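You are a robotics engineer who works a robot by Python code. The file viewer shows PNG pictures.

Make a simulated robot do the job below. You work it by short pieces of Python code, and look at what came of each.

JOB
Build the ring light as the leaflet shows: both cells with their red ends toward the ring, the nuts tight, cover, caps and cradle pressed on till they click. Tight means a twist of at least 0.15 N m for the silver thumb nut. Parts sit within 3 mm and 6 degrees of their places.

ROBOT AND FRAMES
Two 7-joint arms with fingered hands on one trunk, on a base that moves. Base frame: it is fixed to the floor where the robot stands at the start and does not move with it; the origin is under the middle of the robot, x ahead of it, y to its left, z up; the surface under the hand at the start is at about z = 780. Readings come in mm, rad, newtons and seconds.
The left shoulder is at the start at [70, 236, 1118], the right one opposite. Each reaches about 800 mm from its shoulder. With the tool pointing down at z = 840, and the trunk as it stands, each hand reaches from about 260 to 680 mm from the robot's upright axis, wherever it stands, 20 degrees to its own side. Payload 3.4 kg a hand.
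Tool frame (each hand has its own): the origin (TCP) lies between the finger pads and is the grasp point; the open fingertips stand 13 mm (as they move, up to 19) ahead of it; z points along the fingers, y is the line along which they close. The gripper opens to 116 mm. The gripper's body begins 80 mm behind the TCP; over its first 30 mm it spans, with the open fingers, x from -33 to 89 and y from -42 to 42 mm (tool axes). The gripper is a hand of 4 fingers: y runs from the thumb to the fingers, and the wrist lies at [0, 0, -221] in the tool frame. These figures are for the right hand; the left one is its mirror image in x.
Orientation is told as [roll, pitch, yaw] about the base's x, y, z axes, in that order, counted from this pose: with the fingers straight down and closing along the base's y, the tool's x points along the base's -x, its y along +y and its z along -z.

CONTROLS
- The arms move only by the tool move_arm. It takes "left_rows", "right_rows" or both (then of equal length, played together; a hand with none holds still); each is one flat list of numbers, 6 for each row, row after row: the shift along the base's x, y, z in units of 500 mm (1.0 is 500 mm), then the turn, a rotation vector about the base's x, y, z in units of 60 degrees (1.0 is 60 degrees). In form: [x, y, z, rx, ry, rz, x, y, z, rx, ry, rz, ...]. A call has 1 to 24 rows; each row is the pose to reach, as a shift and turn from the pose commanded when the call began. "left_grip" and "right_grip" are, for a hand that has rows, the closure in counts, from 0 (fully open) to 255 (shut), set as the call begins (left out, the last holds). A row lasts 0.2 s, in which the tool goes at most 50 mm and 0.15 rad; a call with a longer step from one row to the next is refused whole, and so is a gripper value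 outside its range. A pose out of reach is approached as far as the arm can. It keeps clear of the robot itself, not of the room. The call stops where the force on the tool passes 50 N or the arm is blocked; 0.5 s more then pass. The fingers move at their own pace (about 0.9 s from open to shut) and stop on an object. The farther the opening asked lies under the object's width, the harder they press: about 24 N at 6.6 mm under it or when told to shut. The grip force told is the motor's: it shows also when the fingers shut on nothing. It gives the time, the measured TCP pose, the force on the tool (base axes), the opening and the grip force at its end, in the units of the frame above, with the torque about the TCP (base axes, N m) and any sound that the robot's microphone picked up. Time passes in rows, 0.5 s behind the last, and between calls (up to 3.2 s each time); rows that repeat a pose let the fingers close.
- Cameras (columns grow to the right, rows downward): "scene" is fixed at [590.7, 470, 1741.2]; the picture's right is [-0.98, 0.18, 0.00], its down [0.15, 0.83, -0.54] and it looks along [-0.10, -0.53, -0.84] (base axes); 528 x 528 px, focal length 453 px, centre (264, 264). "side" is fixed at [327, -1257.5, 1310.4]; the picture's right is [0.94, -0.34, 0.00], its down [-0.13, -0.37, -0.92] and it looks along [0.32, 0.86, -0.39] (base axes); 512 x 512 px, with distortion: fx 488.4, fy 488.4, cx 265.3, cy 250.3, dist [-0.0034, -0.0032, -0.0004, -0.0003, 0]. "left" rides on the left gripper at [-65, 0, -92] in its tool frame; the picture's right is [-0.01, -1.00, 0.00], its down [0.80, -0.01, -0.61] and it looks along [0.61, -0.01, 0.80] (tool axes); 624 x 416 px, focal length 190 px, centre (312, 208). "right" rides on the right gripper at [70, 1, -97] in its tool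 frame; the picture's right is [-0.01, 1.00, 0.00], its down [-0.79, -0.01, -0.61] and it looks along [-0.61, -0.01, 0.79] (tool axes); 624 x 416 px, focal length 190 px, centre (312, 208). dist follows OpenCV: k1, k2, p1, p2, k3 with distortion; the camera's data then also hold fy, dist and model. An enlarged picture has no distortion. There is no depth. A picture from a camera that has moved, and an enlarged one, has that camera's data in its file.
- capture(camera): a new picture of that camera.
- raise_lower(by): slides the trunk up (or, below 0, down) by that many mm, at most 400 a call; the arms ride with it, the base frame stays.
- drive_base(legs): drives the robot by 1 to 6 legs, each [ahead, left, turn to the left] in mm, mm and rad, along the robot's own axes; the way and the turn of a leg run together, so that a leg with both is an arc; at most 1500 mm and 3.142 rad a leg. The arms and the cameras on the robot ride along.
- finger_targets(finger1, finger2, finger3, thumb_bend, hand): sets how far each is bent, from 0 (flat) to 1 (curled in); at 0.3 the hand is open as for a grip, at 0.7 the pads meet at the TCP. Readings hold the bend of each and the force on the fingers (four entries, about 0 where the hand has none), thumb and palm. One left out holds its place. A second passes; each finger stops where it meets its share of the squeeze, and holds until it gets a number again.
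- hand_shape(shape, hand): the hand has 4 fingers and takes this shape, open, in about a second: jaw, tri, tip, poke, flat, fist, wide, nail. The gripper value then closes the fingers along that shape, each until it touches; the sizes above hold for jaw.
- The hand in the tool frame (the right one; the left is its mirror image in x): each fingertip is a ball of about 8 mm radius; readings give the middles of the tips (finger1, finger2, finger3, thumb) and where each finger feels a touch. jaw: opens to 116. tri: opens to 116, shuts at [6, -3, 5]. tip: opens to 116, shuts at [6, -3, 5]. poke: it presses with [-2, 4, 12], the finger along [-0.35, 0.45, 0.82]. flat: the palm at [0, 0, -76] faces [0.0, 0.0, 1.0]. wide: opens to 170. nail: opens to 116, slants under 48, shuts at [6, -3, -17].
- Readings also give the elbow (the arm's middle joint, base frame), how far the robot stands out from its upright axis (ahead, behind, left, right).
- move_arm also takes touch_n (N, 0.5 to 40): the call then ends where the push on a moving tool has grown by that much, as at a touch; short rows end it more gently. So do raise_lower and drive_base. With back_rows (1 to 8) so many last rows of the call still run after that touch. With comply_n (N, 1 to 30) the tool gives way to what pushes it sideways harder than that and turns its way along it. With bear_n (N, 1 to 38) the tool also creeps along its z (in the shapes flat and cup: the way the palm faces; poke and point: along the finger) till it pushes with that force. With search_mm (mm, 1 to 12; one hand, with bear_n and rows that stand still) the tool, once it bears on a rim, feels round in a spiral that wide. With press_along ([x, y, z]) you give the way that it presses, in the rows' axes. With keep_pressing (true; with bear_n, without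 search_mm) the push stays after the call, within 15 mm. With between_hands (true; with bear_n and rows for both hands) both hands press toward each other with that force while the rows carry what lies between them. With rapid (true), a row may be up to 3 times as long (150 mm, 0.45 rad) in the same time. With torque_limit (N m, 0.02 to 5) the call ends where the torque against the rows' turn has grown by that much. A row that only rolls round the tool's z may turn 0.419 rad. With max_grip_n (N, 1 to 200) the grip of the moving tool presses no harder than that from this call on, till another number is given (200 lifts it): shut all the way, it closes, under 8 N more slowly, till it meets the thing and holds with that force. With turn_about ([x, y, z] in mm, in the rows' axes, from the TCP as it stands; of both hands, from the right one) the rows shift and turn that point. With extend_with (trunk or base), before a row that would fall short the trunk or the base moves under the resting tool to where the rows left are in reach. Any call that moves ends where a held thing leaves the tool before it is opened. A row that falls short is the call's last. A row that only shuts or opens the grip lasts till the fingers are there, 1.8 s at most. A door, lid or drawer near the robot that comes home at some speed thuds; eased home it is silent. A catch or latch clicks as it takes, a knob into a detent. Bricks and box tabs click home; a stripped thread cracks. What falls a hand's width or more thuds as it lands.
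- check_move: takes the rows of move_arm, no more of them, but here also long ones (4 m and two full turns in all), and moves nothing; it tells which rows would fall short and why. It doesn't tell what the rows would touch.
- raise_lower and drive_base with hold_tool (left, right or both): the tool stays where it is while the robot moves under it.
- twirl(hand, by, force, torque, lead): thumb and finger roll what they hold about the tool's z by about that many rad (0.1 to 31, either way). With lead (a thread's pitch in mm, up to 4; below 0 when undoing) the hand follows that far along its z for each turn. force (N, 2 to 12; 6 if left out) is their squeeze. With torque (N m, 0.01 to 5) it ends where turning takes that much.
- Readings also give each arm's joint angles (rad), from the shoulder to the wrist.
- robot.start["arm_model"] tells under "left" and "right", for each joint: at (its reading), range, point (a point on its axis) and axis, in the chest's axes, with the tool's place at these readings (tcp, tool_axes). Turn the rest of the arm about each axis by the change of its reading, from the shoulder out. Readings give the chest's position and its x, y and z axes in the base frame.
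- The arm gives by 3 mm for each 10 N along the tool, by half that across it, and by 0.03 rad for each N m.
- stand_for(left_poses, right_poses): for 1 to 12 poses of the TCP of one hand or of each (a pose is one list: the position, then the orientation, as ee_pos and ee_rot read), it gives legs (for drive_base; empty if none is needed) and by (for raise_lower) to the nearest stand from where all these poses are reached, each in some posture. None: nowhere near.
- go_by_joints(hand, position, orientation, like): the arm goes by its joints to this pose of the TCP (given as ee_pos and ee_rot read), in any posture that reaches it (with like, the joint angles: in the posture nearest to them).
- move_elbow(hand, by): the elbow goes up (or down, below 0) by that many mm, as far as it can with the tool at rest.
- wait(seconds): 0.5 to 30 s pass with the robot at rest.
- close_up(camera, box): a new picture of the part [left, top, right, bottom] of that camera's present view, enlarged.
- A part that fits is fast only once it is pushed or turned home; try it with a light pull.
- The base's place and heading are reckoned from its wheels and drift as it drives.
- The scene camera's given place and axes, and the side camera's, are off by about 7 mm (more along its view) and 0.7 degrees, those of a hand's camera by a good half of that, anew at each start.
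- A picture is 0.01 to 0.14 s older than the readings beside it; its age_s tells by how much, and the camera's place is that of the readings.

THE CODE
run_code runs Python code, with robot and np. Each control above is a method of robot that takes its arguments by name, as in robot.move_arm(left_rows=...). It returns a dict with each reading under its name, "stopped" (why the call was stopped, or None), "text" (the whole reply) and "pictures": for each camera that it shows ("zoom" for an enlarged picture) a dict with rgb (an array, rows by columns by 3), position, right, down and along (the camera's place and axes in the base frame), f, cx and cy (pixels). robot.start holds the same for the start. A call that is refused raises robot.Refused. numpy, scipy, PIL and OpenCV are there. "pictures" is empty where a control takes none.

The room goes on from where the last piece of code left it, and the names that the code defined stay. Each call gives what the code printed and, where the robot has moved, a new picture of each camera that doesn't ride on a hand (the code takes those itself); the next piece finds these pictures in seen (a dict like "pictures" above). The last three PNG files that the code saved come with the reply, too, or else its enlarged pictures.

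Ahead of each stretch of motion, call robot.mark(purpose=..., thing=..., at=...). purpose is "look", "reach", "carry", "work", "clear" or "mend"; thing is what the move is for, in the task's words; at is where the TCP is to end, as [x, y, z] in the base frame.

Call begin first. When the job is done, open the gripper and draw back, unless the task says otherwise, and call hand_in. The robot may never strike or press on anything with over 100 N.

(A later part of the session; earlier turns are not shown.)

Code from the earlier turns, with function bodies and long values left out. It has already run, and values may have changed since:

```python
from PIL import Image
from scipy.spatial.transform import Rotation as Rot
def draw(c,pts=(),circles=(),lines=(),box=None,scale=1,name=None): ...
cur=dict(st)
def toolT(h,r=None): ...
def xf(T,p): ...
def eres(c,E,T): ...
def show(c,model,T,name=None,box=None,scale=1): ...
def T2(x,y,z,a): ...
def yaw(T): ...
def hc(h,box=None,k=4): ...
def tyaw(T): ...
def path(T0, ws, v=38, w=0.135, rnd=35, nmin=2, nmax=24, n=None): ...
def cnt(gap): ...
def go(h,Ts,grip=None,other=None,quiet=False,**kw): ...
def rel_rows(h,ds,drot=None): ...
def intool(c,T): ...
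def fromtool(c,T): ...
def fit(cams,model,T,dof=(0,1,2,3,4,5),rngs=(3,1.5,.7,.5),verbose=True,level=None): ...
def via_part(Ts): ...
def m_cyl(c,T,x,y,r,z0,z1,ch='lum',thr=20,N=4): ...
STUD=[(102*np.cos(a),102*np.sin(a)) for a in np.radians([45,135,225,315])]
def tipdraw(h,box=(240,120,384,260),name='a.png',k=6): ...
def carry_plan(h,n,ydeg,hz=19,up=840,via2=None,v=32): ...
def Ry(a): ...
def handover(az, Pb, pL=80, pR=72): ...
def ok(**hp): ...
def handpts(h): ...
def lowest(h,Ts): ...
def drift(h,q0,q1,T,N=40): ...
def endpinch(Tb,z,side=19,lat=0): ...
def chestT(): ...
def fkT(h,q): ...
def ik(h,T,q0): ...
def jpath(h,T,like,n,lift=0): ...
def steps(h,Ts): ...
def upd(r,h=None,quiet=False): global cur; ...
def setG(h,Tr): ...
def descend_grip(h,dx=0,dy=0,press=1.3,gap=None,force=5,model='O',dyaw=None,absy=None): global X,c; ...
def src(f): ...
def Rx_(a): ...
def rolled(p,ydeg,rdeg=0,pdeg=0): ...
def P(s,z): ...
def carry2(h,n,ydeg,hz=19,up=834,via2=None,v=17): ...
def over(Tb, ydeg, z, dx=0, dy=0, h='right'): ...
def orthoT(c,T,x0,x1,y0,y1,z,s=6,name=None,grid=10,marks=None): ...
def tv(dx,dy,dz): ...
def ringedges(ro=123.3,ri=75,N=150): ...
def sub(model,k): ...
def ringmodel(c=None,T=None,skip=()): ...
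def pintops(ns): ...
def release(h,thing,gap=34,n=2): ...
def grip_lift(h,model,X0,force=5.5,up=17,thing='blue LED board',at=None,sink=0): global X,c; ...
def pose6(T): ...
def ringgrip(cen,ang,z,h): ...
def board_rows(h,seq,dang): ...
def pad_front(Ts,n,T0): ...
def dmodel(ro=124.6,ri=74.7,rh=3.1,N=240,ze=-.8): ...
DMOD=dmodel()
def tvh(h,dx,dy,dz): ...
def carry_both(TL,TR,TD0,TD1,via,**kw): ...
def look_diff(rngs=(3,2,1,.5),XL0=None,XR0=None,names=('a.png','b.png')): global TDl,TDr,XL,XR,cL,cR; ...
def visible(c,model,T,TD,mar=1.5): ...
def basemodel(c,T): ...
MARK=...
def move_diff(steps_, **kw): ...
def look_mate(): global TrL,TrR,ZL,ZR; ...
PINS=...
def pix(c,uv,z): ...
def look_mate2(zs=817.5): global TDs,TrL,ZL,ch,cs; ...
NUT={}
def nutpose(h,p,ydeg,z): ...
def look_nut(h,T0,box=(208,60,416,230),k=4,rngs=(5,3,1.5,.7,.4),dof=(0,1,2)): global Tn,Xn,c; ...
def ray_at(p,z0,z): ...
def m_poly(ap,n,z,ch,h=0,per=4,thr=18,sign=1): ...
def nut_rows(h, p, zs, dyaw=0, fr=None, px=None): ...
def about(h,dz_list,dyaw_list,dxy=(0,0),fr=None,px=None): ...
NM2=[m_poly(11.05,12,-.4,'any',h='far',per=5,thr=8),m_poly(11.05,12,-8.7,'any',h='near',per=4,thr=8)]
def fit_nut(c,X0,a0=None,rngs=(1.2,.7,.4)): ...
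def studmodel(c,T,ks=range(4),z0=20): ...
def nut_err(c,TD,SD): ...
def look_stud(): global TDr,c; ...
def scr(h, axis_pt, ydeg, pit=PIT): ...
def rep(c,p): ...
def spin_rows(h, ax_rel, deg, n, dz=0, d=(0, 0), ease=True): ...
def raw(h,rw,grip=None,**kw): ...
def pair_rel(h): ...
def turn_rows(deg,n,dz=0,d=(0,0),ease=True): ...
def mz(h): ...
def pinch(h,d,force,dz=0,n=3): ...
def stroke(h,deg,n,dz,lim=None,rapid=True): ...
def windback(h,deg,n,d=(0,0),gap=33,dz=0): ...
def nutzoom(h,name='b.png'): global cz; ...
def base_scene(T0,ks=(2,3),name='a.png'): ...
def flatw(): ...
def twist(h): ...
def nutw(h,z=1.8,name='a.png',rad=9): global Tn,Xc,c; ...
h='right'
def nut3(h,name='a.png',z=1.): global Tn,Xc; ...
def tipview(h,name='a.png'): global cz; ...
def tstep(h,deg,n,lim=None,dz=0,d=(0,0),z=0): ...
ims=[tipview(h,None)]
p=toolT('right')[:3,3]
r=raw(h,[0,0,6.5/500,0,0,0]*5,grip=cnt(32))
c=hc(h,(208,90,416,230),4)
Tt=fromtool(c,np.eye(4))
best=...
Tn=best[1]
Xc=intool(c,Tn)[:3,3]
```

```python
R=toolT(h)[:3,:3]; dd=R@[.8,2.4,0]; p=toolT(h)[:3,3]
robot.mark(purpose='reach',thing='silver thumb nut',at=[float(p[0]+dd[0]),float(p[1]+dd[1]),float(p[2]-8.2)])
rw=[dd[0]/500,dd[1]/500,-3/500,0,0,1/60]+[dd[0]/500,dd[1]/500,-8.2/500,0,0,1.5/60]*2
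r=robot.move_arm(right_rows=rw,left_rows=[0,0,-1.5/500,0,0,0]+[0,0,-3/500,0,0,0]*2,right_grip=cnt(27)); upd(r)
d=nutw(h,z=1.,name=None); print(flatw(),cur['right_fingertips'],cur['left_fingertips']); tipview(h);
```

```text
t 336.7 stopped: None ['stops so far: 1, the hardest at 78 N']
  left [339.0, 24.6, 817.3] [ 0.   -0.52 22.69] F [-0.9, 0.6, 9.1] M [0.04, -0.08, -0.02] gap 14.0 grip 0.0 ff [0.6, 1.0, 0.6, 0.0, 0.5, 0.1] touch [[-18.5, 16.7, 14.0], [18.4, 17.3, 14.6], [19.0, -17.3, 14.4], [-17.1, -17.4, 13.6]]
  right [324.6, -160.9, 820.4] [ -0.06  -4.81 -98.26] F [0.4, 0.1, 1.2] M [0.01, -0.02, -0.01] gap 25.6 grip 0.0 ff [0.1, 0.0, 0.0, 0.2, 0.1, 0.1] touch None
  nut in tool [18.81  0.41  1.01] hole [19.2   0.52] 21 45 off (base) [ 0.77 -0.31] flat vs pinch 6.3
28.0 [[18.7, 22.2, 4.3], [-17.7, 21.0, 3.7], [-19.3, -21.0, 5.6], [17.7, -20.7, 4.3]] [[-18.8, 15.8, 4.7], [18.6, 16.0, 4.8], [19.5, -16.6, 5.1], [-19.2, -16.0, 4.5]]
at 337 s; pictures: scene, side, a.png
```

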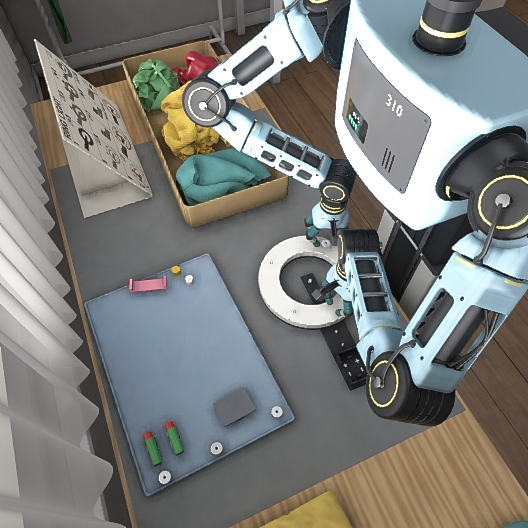

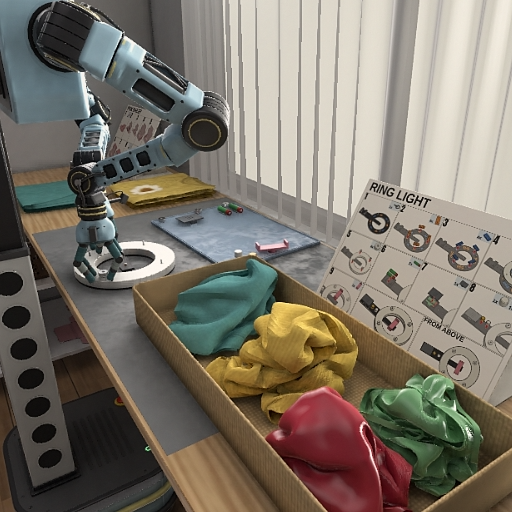

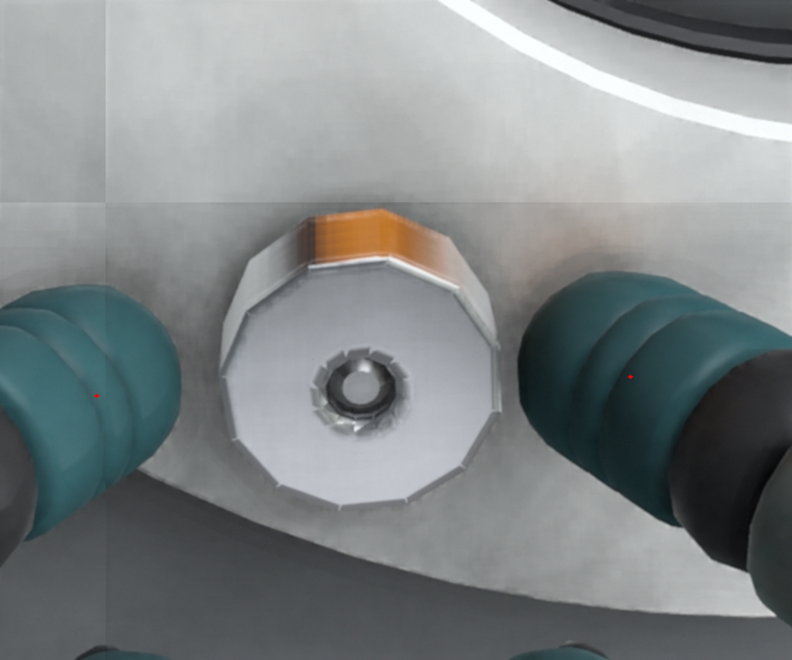

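```python
p=toolT('left')[:3,3]; robot.mark(purpose='mend',thing='ring light (hold it)',at=[float(p[0]),float(p[1]),801.])
r=raw('left',[0,0,6/500,0,0,0]*3+[0,0,-3/500,0,0,0]+[0,0,-13/500,0,0,0],grip=cnt(62),touch_n=8)
cl=hc('left',(208,100,450,270),3); draw(cl,name='b.png')
```

```text
t 337.6 stopped: stopped in row 2 (left hand): the force on the tool changed by as much as was asked; the commanded pose now lies on the row's line, as far along as the tool got ['stops so far: 1, the hardest at 78 N']
  left [339.5, 24.9, 817.1] [ 0.   -0.52 22.69] F [-0.6, -0.1, 0.7] M [0.0, -0.01, -0.02] gap 63.3 grip 0.0 ff [0.0, 0.0, 0.1, 0.1, 0.0, 0.0] touch None
  q [0.674, 0.456, -2.009, 2.07, -2.712, 1.405, 0.545] tips [[-18.8, 39.9, 5.1], [18.0, 40.2, 5.2], [18.7, -39.5, 3.8], [-19.1, -38.6, 4.8]]
at 338 s; pictures: scene, side, b.png
```

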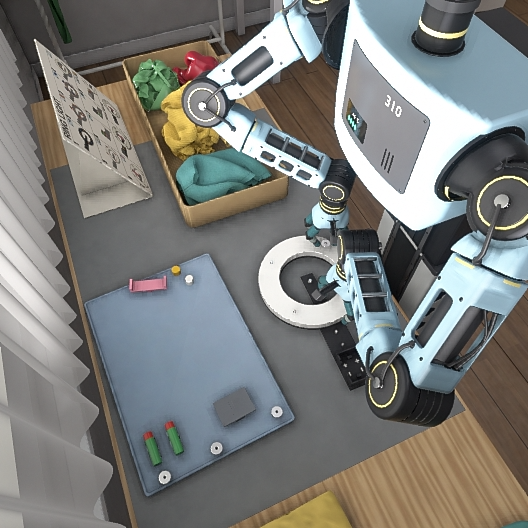

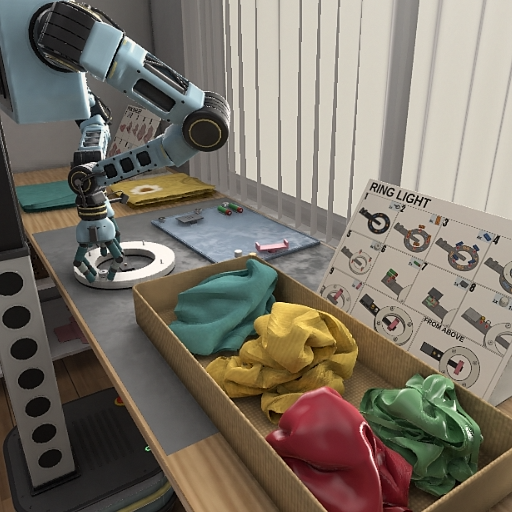

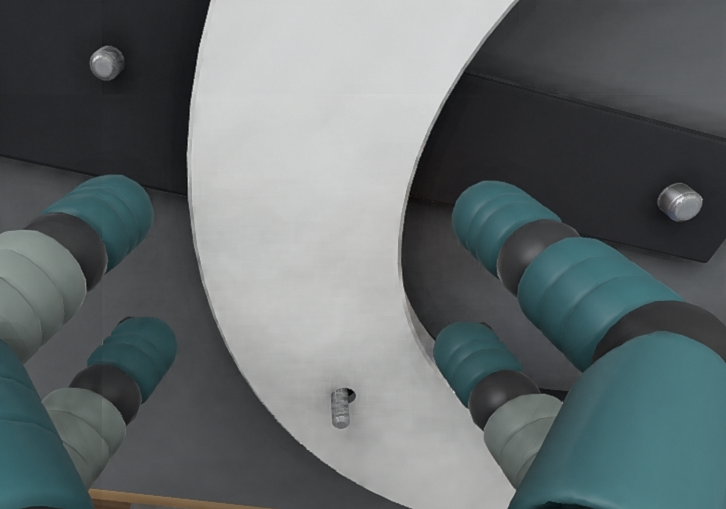

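```python
cl=hc('left',(0,0,624,416),2)
TD0=T2(383,-60,802.5,0)
TDl,_=fit(cl,DMOD[:2],TD0,dof=(0,1,2,3,4),rngs=(8,5,3,2,1,.5),level=.2); show(cl,DMOD[:2],TDl,'a.png')
Xd=intool(cl,TDl); print(Xd[:3,3]); cen=xf(toolT('left'),Xd[:3,3]); p=toolT('left')[:3,3]
print(cen,np.hypot(*(p-cen)[:2]),np.degrees(np.arctan2(*(p-cen)[[1,0]])),np.degrees(tyaw(toolT('left'))))
```

```text
fit [387.44 -59.89 802.88] [-0.22  0.03 -0.  ] n 156 inl 143 med 0.16
[-11.17 -97.19  14.27]
[387.42 -60.41 802.93] 97.84796686756363 119.32122929799188 22.689128687180602
at 338 s; pictures: a.png
```

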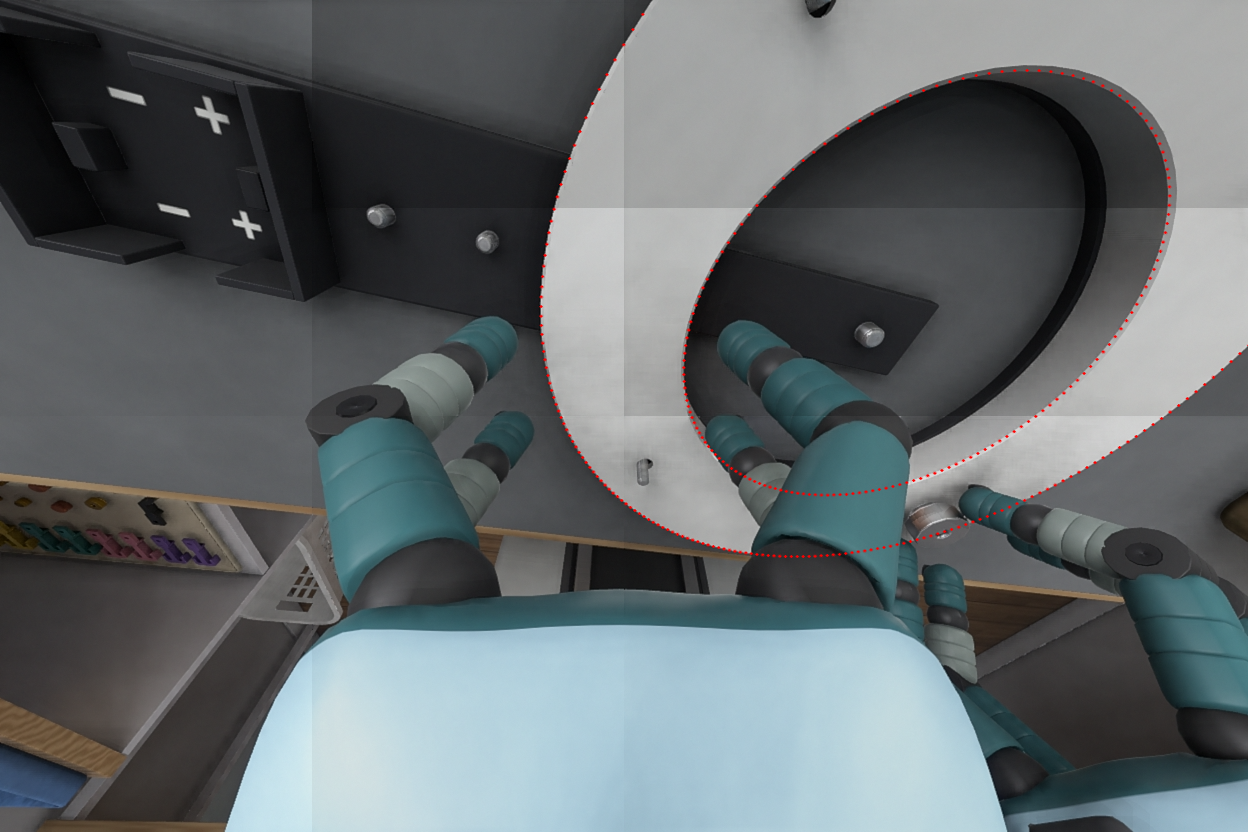

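```python
Tg=ringgrip(cen,119.3,800.6,'left'); T0=toolT('left'); T1=Tg.copy(); T1[2,3]=T0[2,3]-3
r=go('left',[T1,Tg],quiet=False)
r=raw('left',[0.]*12,grip=255,max_grip_n=16); print(r['right_contact_force'],r['right_finger forces'])
d=nutw(h,z=1.,name=None); print(flatw()); tipview(h);
```

```text
t 338.6 stopped: None ['stops so far: 1, the hardest at 78 N']
  left [338.1, 25.1, 800.7] [-0.23  0.29 28.99] F [-0.7, 0.2, -0.6] M [0.01, -0.01, 0.0] gap 62.0 grip 0.0 ff [0.0, 0.0, 0.1, 0.1, 0.0, 0.0] touch None
  err [ 1.65 -0.57 -0.1 ] [ 0.34 -0.14  0.31] q [0.628, 0.463, -1.984, 2.009, -2.726, 1.36, 0.609] chest z 1324.8
  tips [[-19.3, 39.3, 4.5], [18.9, 39.4, 5.0], [19.4, -39.2, 4.6], [-19.1, -38.6, 4.8]]
t 340.0 stopped: None ['stops so far: 1, the hardest at 78 N']
  left [338.6, 24.7, 800.3] [-0.11  0.29 28.99] F [0.6, -1.5, -0.9] M [0.05, 0.07, 0.01] gap 46.4 grip 16.2 ff [13.7, 13.8, 14.0, 0.0, 15.6, 0.1] touch [[-16.9, 25.2, 4.3], [18.2, 25.2, 4.2], [20.1, -26.7, 3.9], [-18.4, -25.6, 3.4]]
  q [0.628, 0.461, -1.984, 2.007, -2.724, 1.36, 0.609] tips [[-19.6, 29.5, 4.8], [18.5, 30.4, 5.4], [18.6, -31.7, 4.1], [-17.8, -31.5, 4.1]]
[0.1, -0.2, 0.1] [0.0, 0.0, 0.1, 0.0, 0.0, 0.0]
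  nut in tool [19.7   0.32  0.94] hole [19.23 -0.12] 20 46 off (base) [0.81 0.59] flat vs pinch 6.0
27.7
at 340 s; pictures: scene, side, a.png
```

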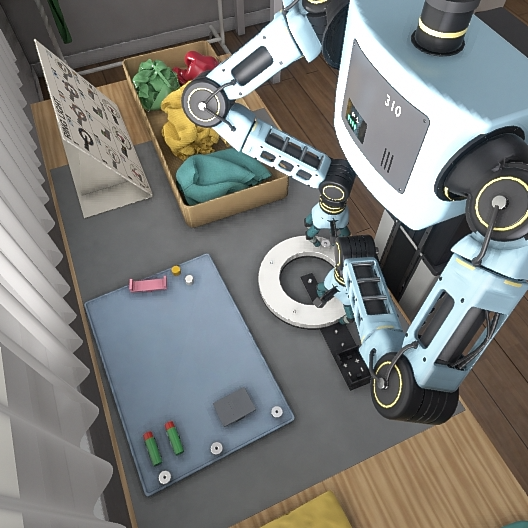

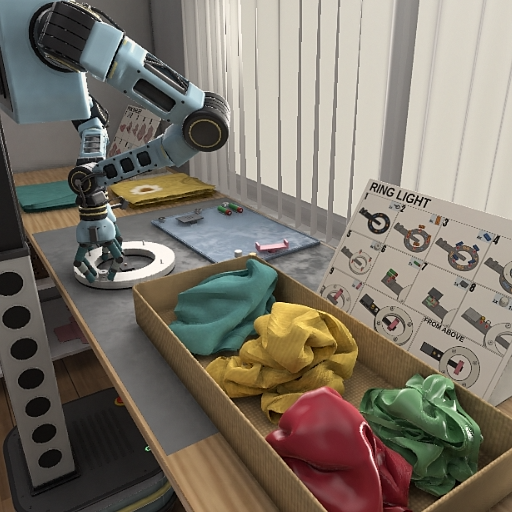

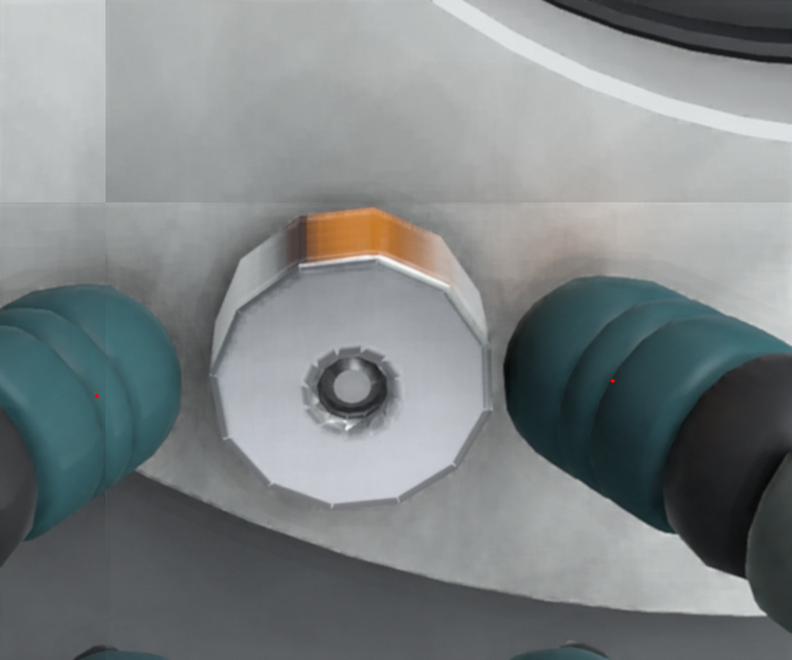

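```python
p=toolT('right')[:3,3]; robot.mark(purpose='work',thing='silver thumb nut',at=[float(p[0]),float(p[1]+1),float(p[2]-1.5)])
dd=toolT(h)[:3,:3]@[.9,0,0]
r=raw(h,[dd[0]/500,dd[1]/500,0,0,0,0]+[dd[0]/500,dd[1]/500,-1/500,0,0,0]+[dd[0]/500,dd[1]/500,-2/500,0,0,0]*2,grip=255,max_grip_n=16)
d=nutw(h,z=0,name=None); print(flatw(),twist(h),toolT(h)[:3,:3].T@np.array(r['right_contact_force']),r['left_contact_force'],r['left_finger forces']); tipview(h);
```

```text
t 341.7 stopped: None ['stops so far: 1, the hardest at 78 N']
  right [326.1, -159.8, 820.5] [ -0.17  -4.76 -98.15] F [-1.2, 0.4, 0.5] M [0.04, 0.04, 0.06] gap 12.4 grip 15.7 ff [6.7, 0.0, 0.0, 0.1, 8.9, 0.0] touch [[17.5, 13.6, 4.8], None, None, [18.8, -11.1, 5.5]]
  q [1.04, 0.288, -2.529, 2.208, -2.644, 1.246, -0.386] tips [[18.6, 18.7, 3.8], [-18.9, 7.0, 4.2], [-18.8, -3.3, 4.3], [18.2, -15.4, 3.6]]
  nut in tool [18.88  0.26  0.01] hole [18.79  0.32] 17 32 off (base) [ 0.63 -0.22] flat vs pinch -2.0
19.9 0.03665275326966576 [ 0.18 -1.25 -0.51] [4.0, -0.5, 0.2] [14.0, 13.6, 14.7, 0.0, 15.8, 0.0]
at 342 s; pictures: scene, side, a.png
```

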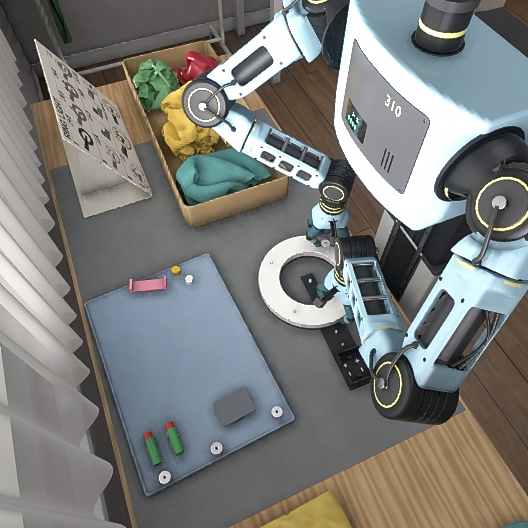

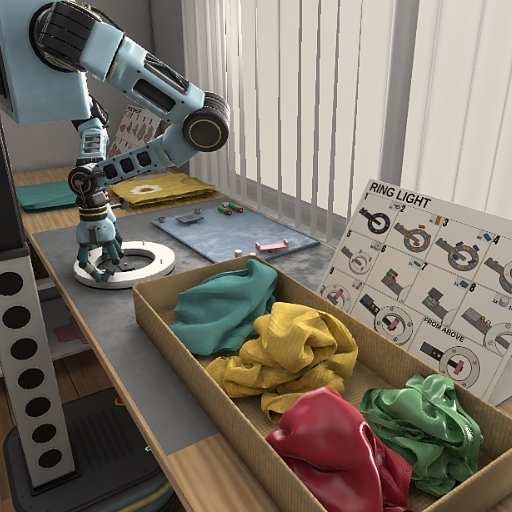

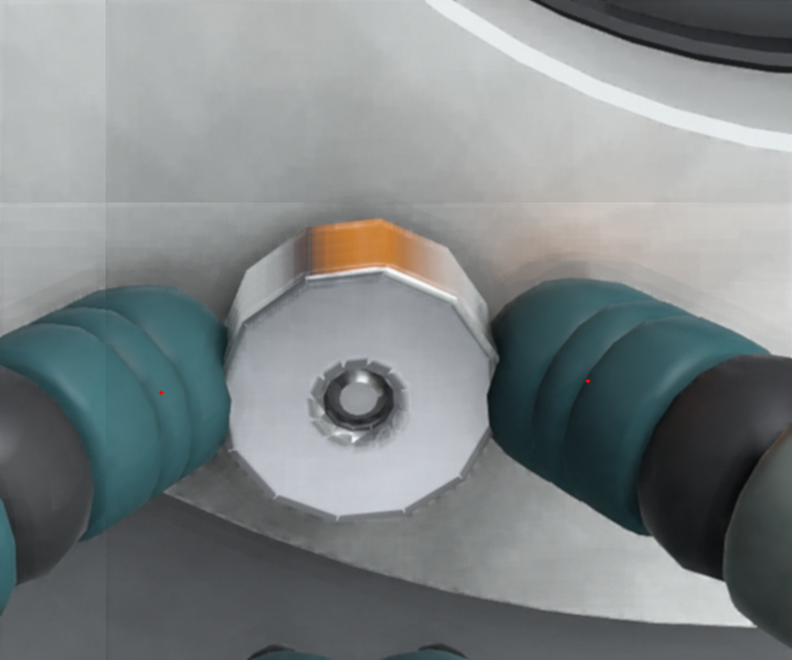

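```python
ims=[]; r=tstep(h,-7,3,None,dz=-1.5); print(r['left_contact_force'],r['left_moment'],r['right_gripper_force']); Image.fromarray(ims[-1]).save('a.png')
```

```text
nut in tool [18.06  0.32  0.07] hole [18.    0.45] 27 38 off (base) [ 0.45 -1.09] flat vs pinch 10.5
None t 342.7 yaw 255.4 flat 25.7 z 818.1 TWIST 0.061 Ftool [-0.46 -1.07 -6.28] M [0.15, -0.07, 0.08] [19.8, 0.0, 0.0, 0.0, 18.3, 0.0] [[18.6, 18.7, 3.8], [18.4, -14.8, 3.7]] [[18.9, 14.3, 4.7], None, None, [18.3, -10.7, 5.1]] []
[4.0, -1.5, 0.3] [0.06, 0.03, 0.01] 16.2
at 343 s; pictures: scene, side, a.png
```

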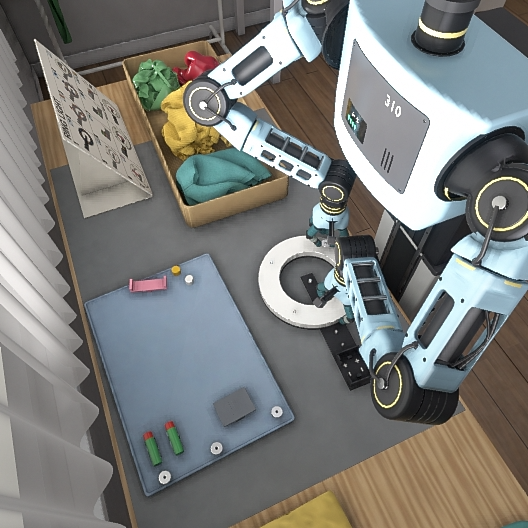

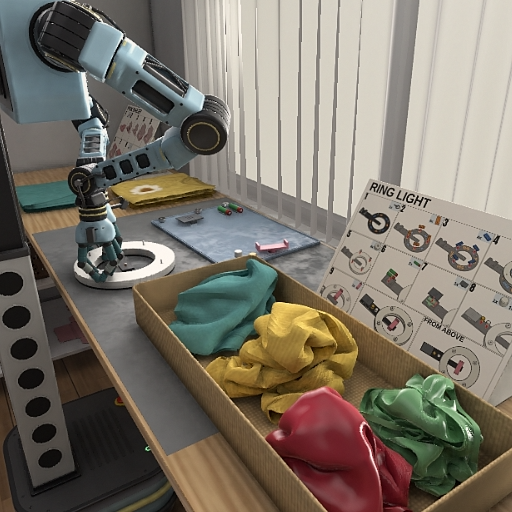

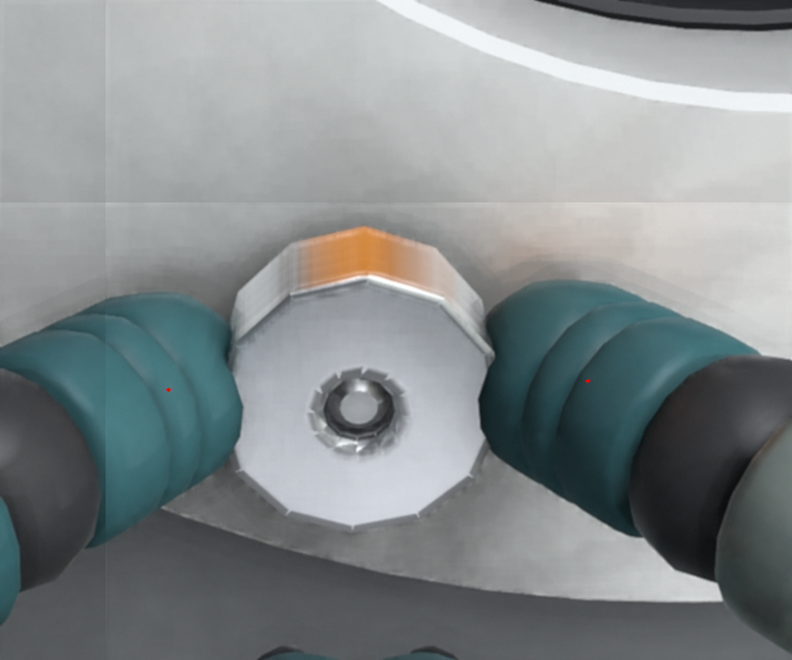

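```python
r=tstep(h,-7,2,None,dz=0); print(r['left_contact_force'],r['left_moment'],r['right_gripper_force']); Image.fromarray(ims[-1]).save('a.png')
```

```text
nut in tool [18.52 -0.1   0.04] hole [18.29  0.35] 21 45 off (base) [ 0.1  -0.55] flat vs pinch 14.4
None t 343.4 yaw 248.3 flat 22.7 z 818.1 TWIST 0.145 Ftool [-0.06 -1.38 -6.01] M [0.13, -0.02, 0.17] [17.7, 0.0, 0.0, 0.0, 19.1, 0.1] [[18.8, 16.1, 4.5], [18.4, -14.8, 3.7]] [[18.7, 13.7, 4.6], None, None, [19.1, -10.5, 4.7]] []
[3.3, -1.6, -0.2] [0.05, 0.08, 0.0] 16.1
at 343 s; pictures: scene, side, a.png
```

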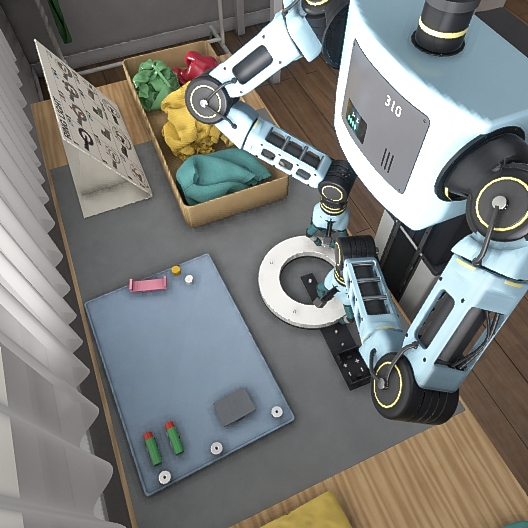

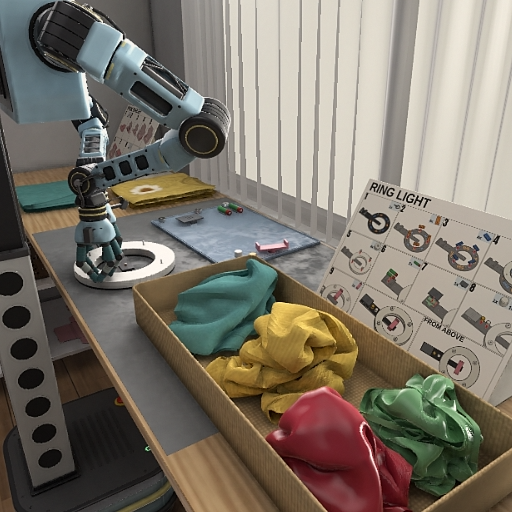

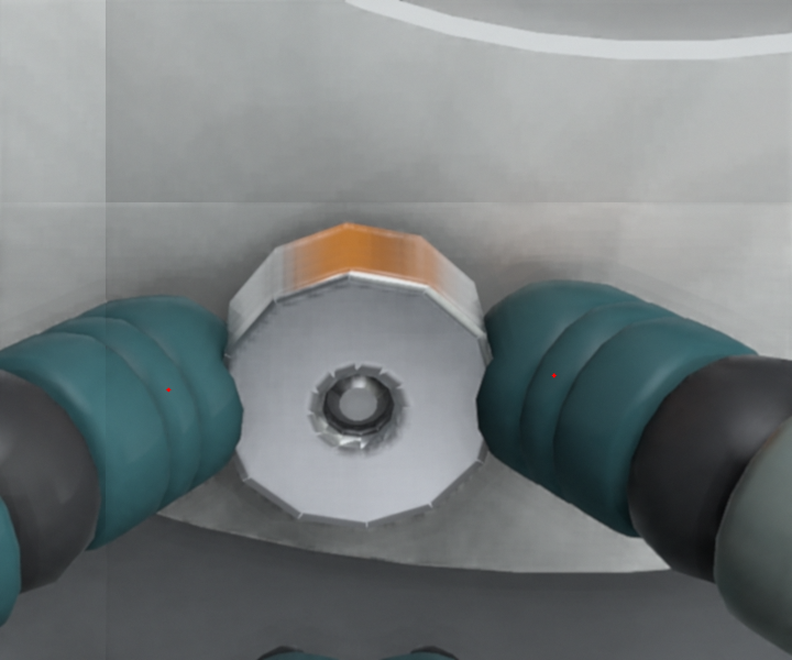

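```python
r=tstep(h,-5,2,None,dz=0); print(r['left_contact_force'],r['left_moment'],r['right_gripper_force']); Image.fromarray(ims[-1]).save('a.png')
```

```text
nut in tool [17.98  0.51  0.08] hole [17.97  0.47] 27 39 off (base) [ 0.35 -1.31] flat vs pinch -6.5
None t 344.2 yaw 243.5 flat 26.8 z 818.7 TWIST 0.176 Ftool [-0.05 -0.2  -7.52] M [0.11, -0.08, 0.18] [20.8, 0.0, 0.1, 0.1, 19.6, 0.1] [[18.4, 17.3, 3.5], [17.1, -15.4, 3.9]] [[19.0, 13.7, 5.5], None, None, [19.0, -10.5, 5.0]] []
[3.4, -1.7, 0.2] [0.05, 0.05, 0.0] 15.9
at 344 s; pictures: scene, side, a.png
```

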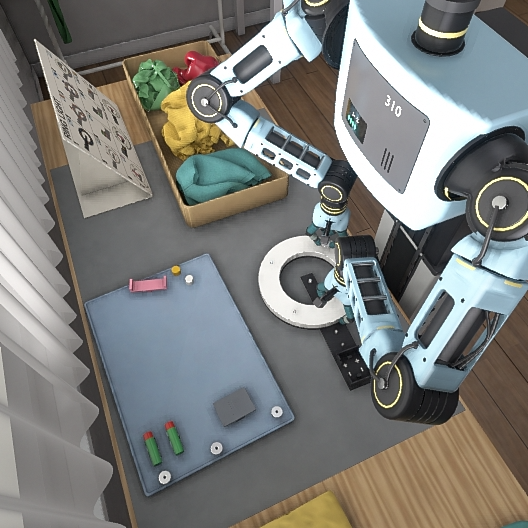

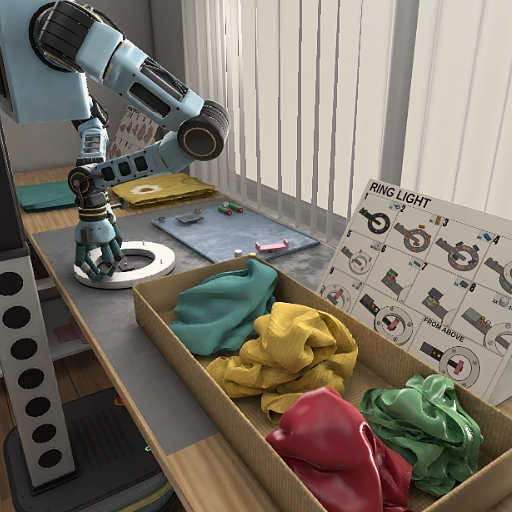

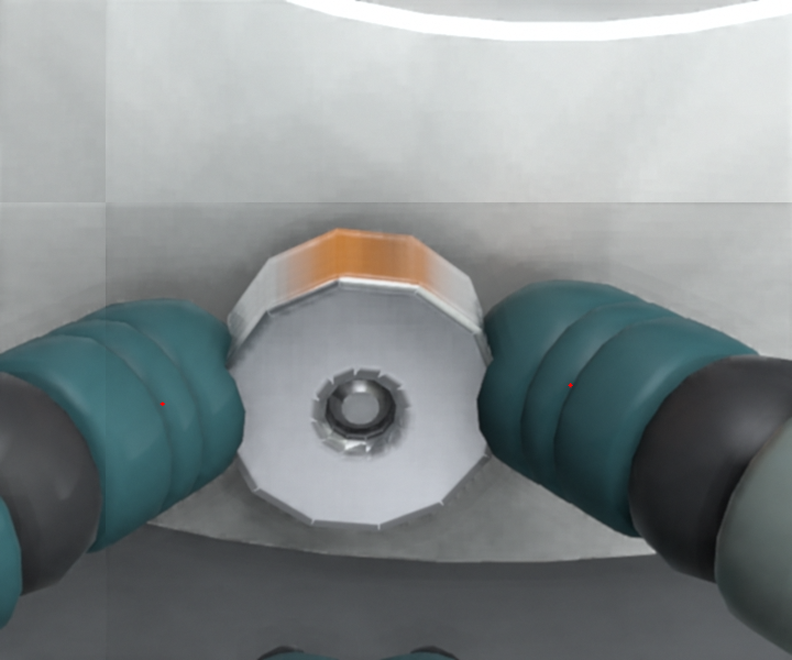

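```python
r=tstep(h,-4.5,2,None,dz=0); print(r['left_contact_force'],r['left_moment'],r['right_gripper_force']); Image.fromarray(ims[-1]).save('a.png')
cl=hc('left',(420,220,540,310),6); draw(cl,scale=1.3,name='b.png')
```

```text
nut in tool [18.01  0.52  0.08] hole [17.98  0.45] 24 38 off (base) [ 0.26 -1.32] flat vs pinch -2.3
None t 345.1 yaw 238.5 flat 26.1 z 817.9 TWIST 0.189 Ftool [-1.48 -0.74 -6.7 ] M [0.12, -0.09, 0.2] [21.6, 0.0, 0.0, 0.0, 20.0, 0.1] [[18.4, 17.3, 3.5], [17.1, -15.4, 3.9]] [[18.4, 14.8, 5.3], None, None, [18.7, -11.5, 4.7]] []
[2.4, -0.7, 0.2] [0.06, 0.01, 0.0] 16.3
at 345 s; pictures: scene, side, a.png, b.png
```

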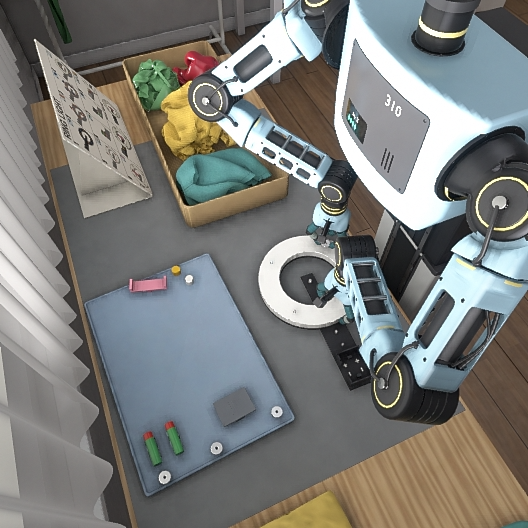

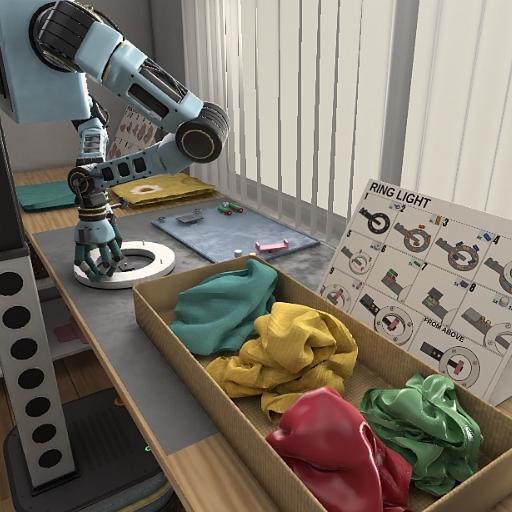

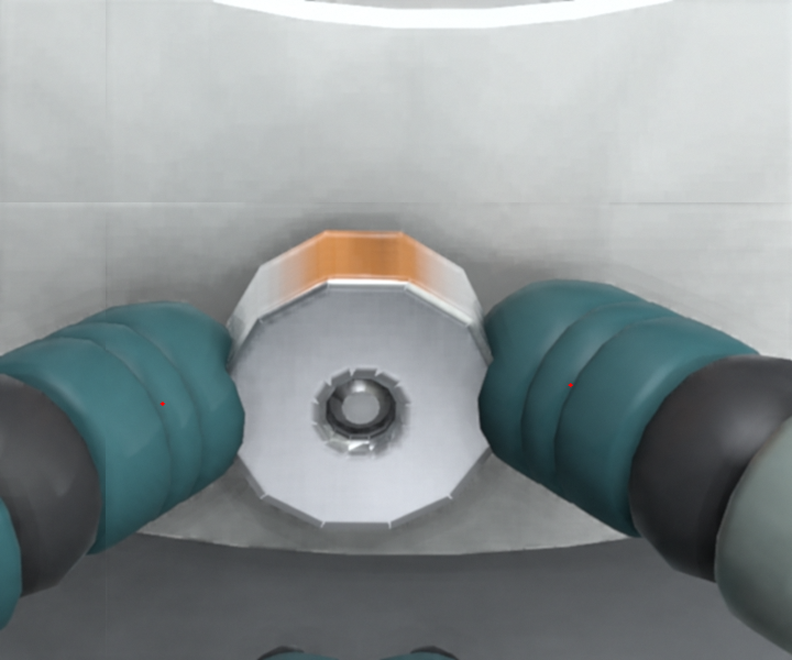

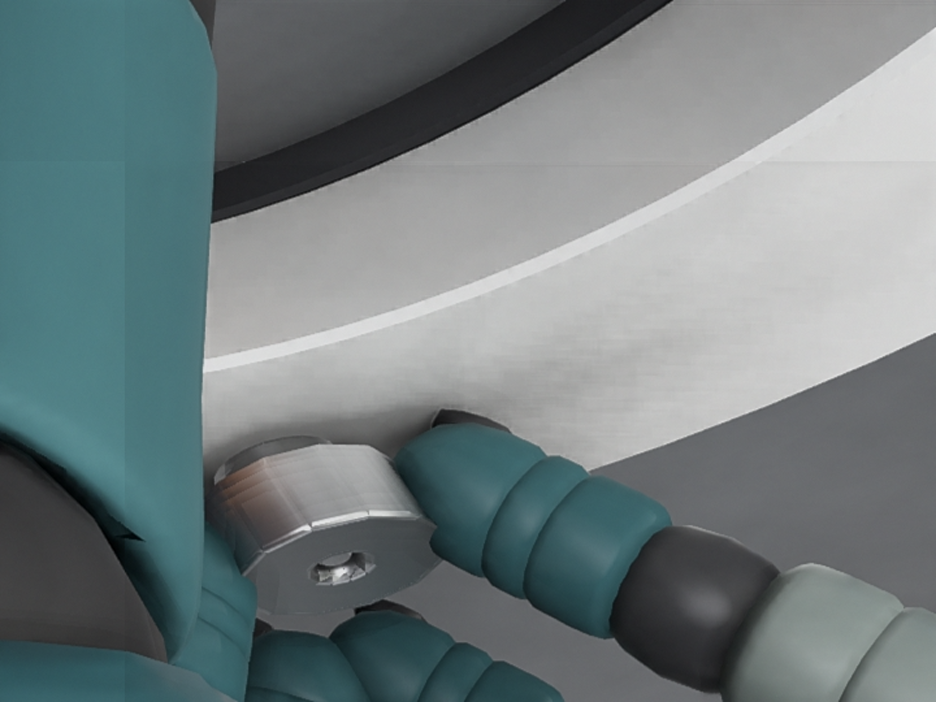

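```python
cl=hc('left',(0,0,624,416),2)
TDl,_=fit(cl,DMOD[:2],TDl,dof=(0,1,2,3,4),rngs=(4,2,1,.5),level=.2)
best=None
for a in (98,100,102,104):
    T0=T2(TDl[0,3],TDl[1,3],784.9,np.radians(a)); m=PINS+MARK+m_cyl(cl,T0,0,0,4.2,1.5,4.5,N=8,thr=10)+studmodel(cl,T0,(0,3))
    T,E=fit(cl,m,T0,dof=(0,1,5),rngs=(4,2,1,.5),verbose=False); r_=eres(cl,E[0],T); sc=(abs(r_)<1).sum()
    if best is None or sc>best[0]: best=(sc,T,m)
TRING=best[1]; print(best[0],TRING[:3,3],np.degrees(yaw(TRING))); show(cl,best[2]+studmodel(cl,TRING,(1,2)),TRING,'a.png')
SW=[xf(TRING,np.array([*STUD[k],28.9])) for k in range(4)]; print(np.array(SW))
for k in (0,3,2):
    out=[]
    for sgn in (1,-1):
        q=np.array(cur['left_joint angles']); y=30
        while abs(y-30)<400:
            T=scr('left',[SW[k][0],SW[k][1],814],y); q=ik('left',T,q); F=fkT('left',q)
            if np.linalg.norm(F[:3,3]-T[:3,3])>3 or Rot.from_matrix(F[:3,:3]@T[:3,:3].T).magnitude()>.03 or abs(q[6])>2.95: break
            qq=q; y+=sgn*10
        out.append((y-sgn*10,np.round(qq,2)))
    print(k,out)
```

```text
fit [386.81 -59.88 802.23] [-0.24 -0.07  0.  ] n 161 inl 134 med 0.18
95 [386.29 -60.05 784.9 ] 99.70800759061703
[[ 303.04   -1.12  813.8 ]
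 [ 327.36 -143.3   813.8 ]
 [ 469.55 -118.98  813.8 ]
 [ 445.22   23.21  813.8 ]]
0 [(150, array([ 0.58,  0.38, -2.03,  2.05, -2.85,  1.44,  2.83])), (-220, array([ 1.22, -0.21, -2.56,  2.05, -2.5 ,  1.06, -2.89]))]
3 [(190, array([ 0.28,  0.4 , -1.31,  1.87, -2.85,  1.52,  2.85])), (-200, array([ 1.5 , -0.13, -2.55,  1.87, -2.2 ,  0.71, -2.9 ]))]
2 [(180, array([ 0.38, -0.1 , -1.44,  1.39, -2.85,  1.51,  2.78])), (-180, array([ 1.16, -0.31, -2.23,  1.39, -2.01,  1.03, -2.94]))]
at 345 s; pictures: a.png
```

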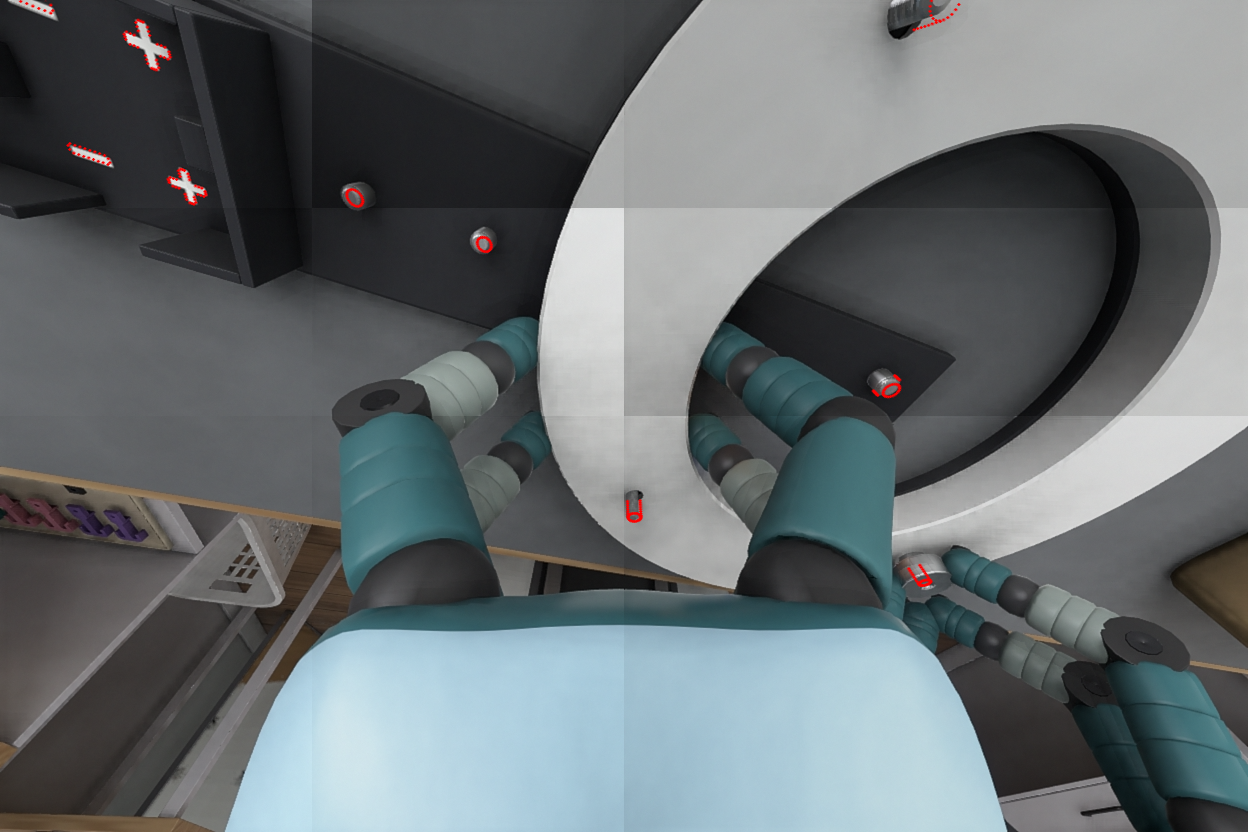

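```python
cen=TDl[:3,3].copy()
TgR=ringgrip(cen,280,801.,'right'); T0R=toolT('right'); T0L=toolT('left')
TsR=rel_rows('right',[[0,0,2.5],[0,0,3]]); pR=T0R[:3,3]
TsR+=path(TsR[-1],{'T':TgR,'via':[pR+[0,0,32],TgR[:3,3]+[0,0,46]],'rwin':(.2,.75)},v=26,rnd=16)
N1=NUT['N1'][:3,3]; TgL=scr('left',[N1[0],N1[1],826],-30,pit=6.5); pL=T0L[:3,3]
TsL=rel_rows('left',[[0,0,0]]); TsL+=path(TsL[-1],{'T':TgL,'via':[pL+[0,0,52],TgL[:3,3]+[-20,-20,25]],'rwin':(.2,.9)},v=40,rnd=25)
print(len(TsR),len(TsL)); n=max(len(TsR),len(TsL)); print(ok(right=TsR+[TsR[-1]]*(n-len(TsR)),left=TsL+[TsL[-1]]*(n-len(TsL))))
for T in TsR: print(T[:3,3],round(np.degrees(tyaw(T))))
for T in TsL: print(T[:3,3],round(np.degrees(tyaw(T))))
```

```text
14 12
ok
[ 319.8 -157.2  820.4] -121
[ 319.8 -157.2  820.9] -121
[ 319.8  -157.2   825.81] -121
[ 319.82 -157.2   835.61] -121
[ 326.44 -157.09  847.79] -126
[ 340.94 -156.85  849.17] -133
[ 355.64 -156.6   848.66] -141
[ 370.34 -156.36  848.15] -148
[ 385.05 -156.11  847.65] -155
[ 398.91 -155.88  843.81] -163
[ 403.73 -155.8   830.43] -170
[ 403.73 -155.8   815.72] -170
[ 403.73 -155.8   805.91] -170
[ 403.73 -155.8   801.  ] -170
[338.4  24.8 800.2] 29
[338.4   24.8  812.49] 29
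[339.18  25.81 836.94] 29
[357.3   49.33 852.84] 23
[379.79  78.52 853.6 ] 15
[402.28 107.71 854.36] 8
[424.78 136.9  855.12] 0
[447.27 166.1  855.88] -8
[469.76 195.29 856.64] -15
[492.46 223.89 853.71] -23
[506.43 238.86 840.56] -30
[512.94 245.37 832.42] -30
at 345 s; pictures: scene, side
```

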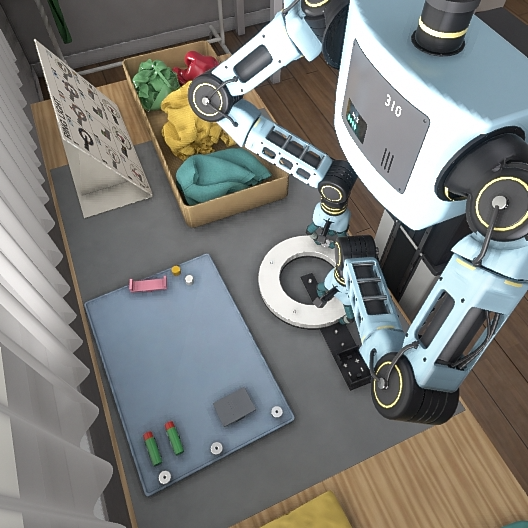

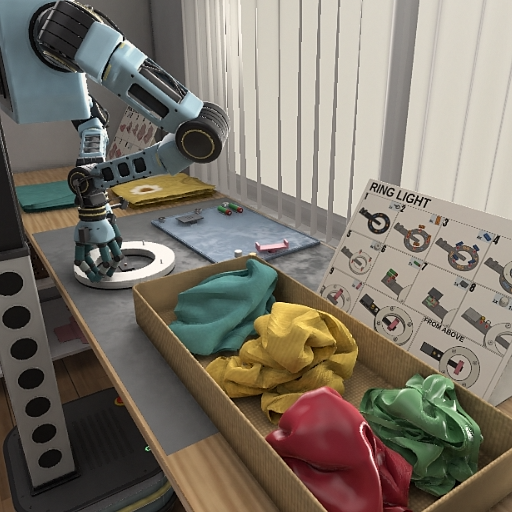

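```python
TgRh=TgR.copy(); TgRh[2,3]=826
TsR=rel_rows('right',[[0,0,3],[0,0,3.5]]); TsR+=path(TsR[-1],{'T':TgRh,'via':[pR+[0,0,36],TgR[:3,3]+[-5,0,46]],'rwin':(.2,.9)},n=10,rnd=16)
robot.mark(purpose='reach',thing='silver thumb nut',at=[float(v) for v in TgL[:3,3]])
r=go('left',TsL,grip=cnt(62),other=('right',TsR,cnt(62)))
h='left'
c=hc(h,(208,60,416,230),4); draw(c,name='a.png')
cr=hc('right',(104,0,520,300),3); TDr,_=fit(cr,DMOD[:2],TDl,dof=(0,1,2,3,4),rngs=(5,3,2,1,.5),level=.2); show(cr,DMOD[:2],TDr,'b.png')
cenr=xf(toolT('right'),intool(cr,TDr)[:3,3]); print(cenr)
```

```text
t 348.1 stopped: None ['stops so far: 1, the hardest at 78 N']
  left [513.8, 245.9, 834.0] [ -0.06   6.19 -29.79] F [0.1, -0.1, 0.0] M [0.01, -0.02, 0.02] gap 61.5 grip 0.1 ff [0.0, 0.0, 0.0, 0.1, 0.0, 0.0] touch None
  right [402.1, -154.5, 826.0] [   0.11    0.   -170.23] F [-0.3, 0.9, -0.6] M [0.0, -0.01, -0.02] gap 60.4 grip 0.0 ff [0.0, 0.1, 0.1, 0.1, 0.0, 0.0] touch None
  err [-0.86 -0.53 -1.58] [ 0.2   0.24 -0.21] q [1.206, 0.859, -2.033, 1.813, -2.012, 1.047, -1.154] chest z 1324.7
  tips [[-18.5, 39.7, 5.0], [19.4, 38.8, 5.0], [18.9, -38.9, 5.4], [-17.9, -38.6, 5.0]]
  fit [386.42 -62.78 803.18] [0.18 0.05 0.  ] n 131 inl 126 med 0.14
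[386.86 -59.42 803.34]
at 348 s; pictures: scene, side, a.png, b.png
```

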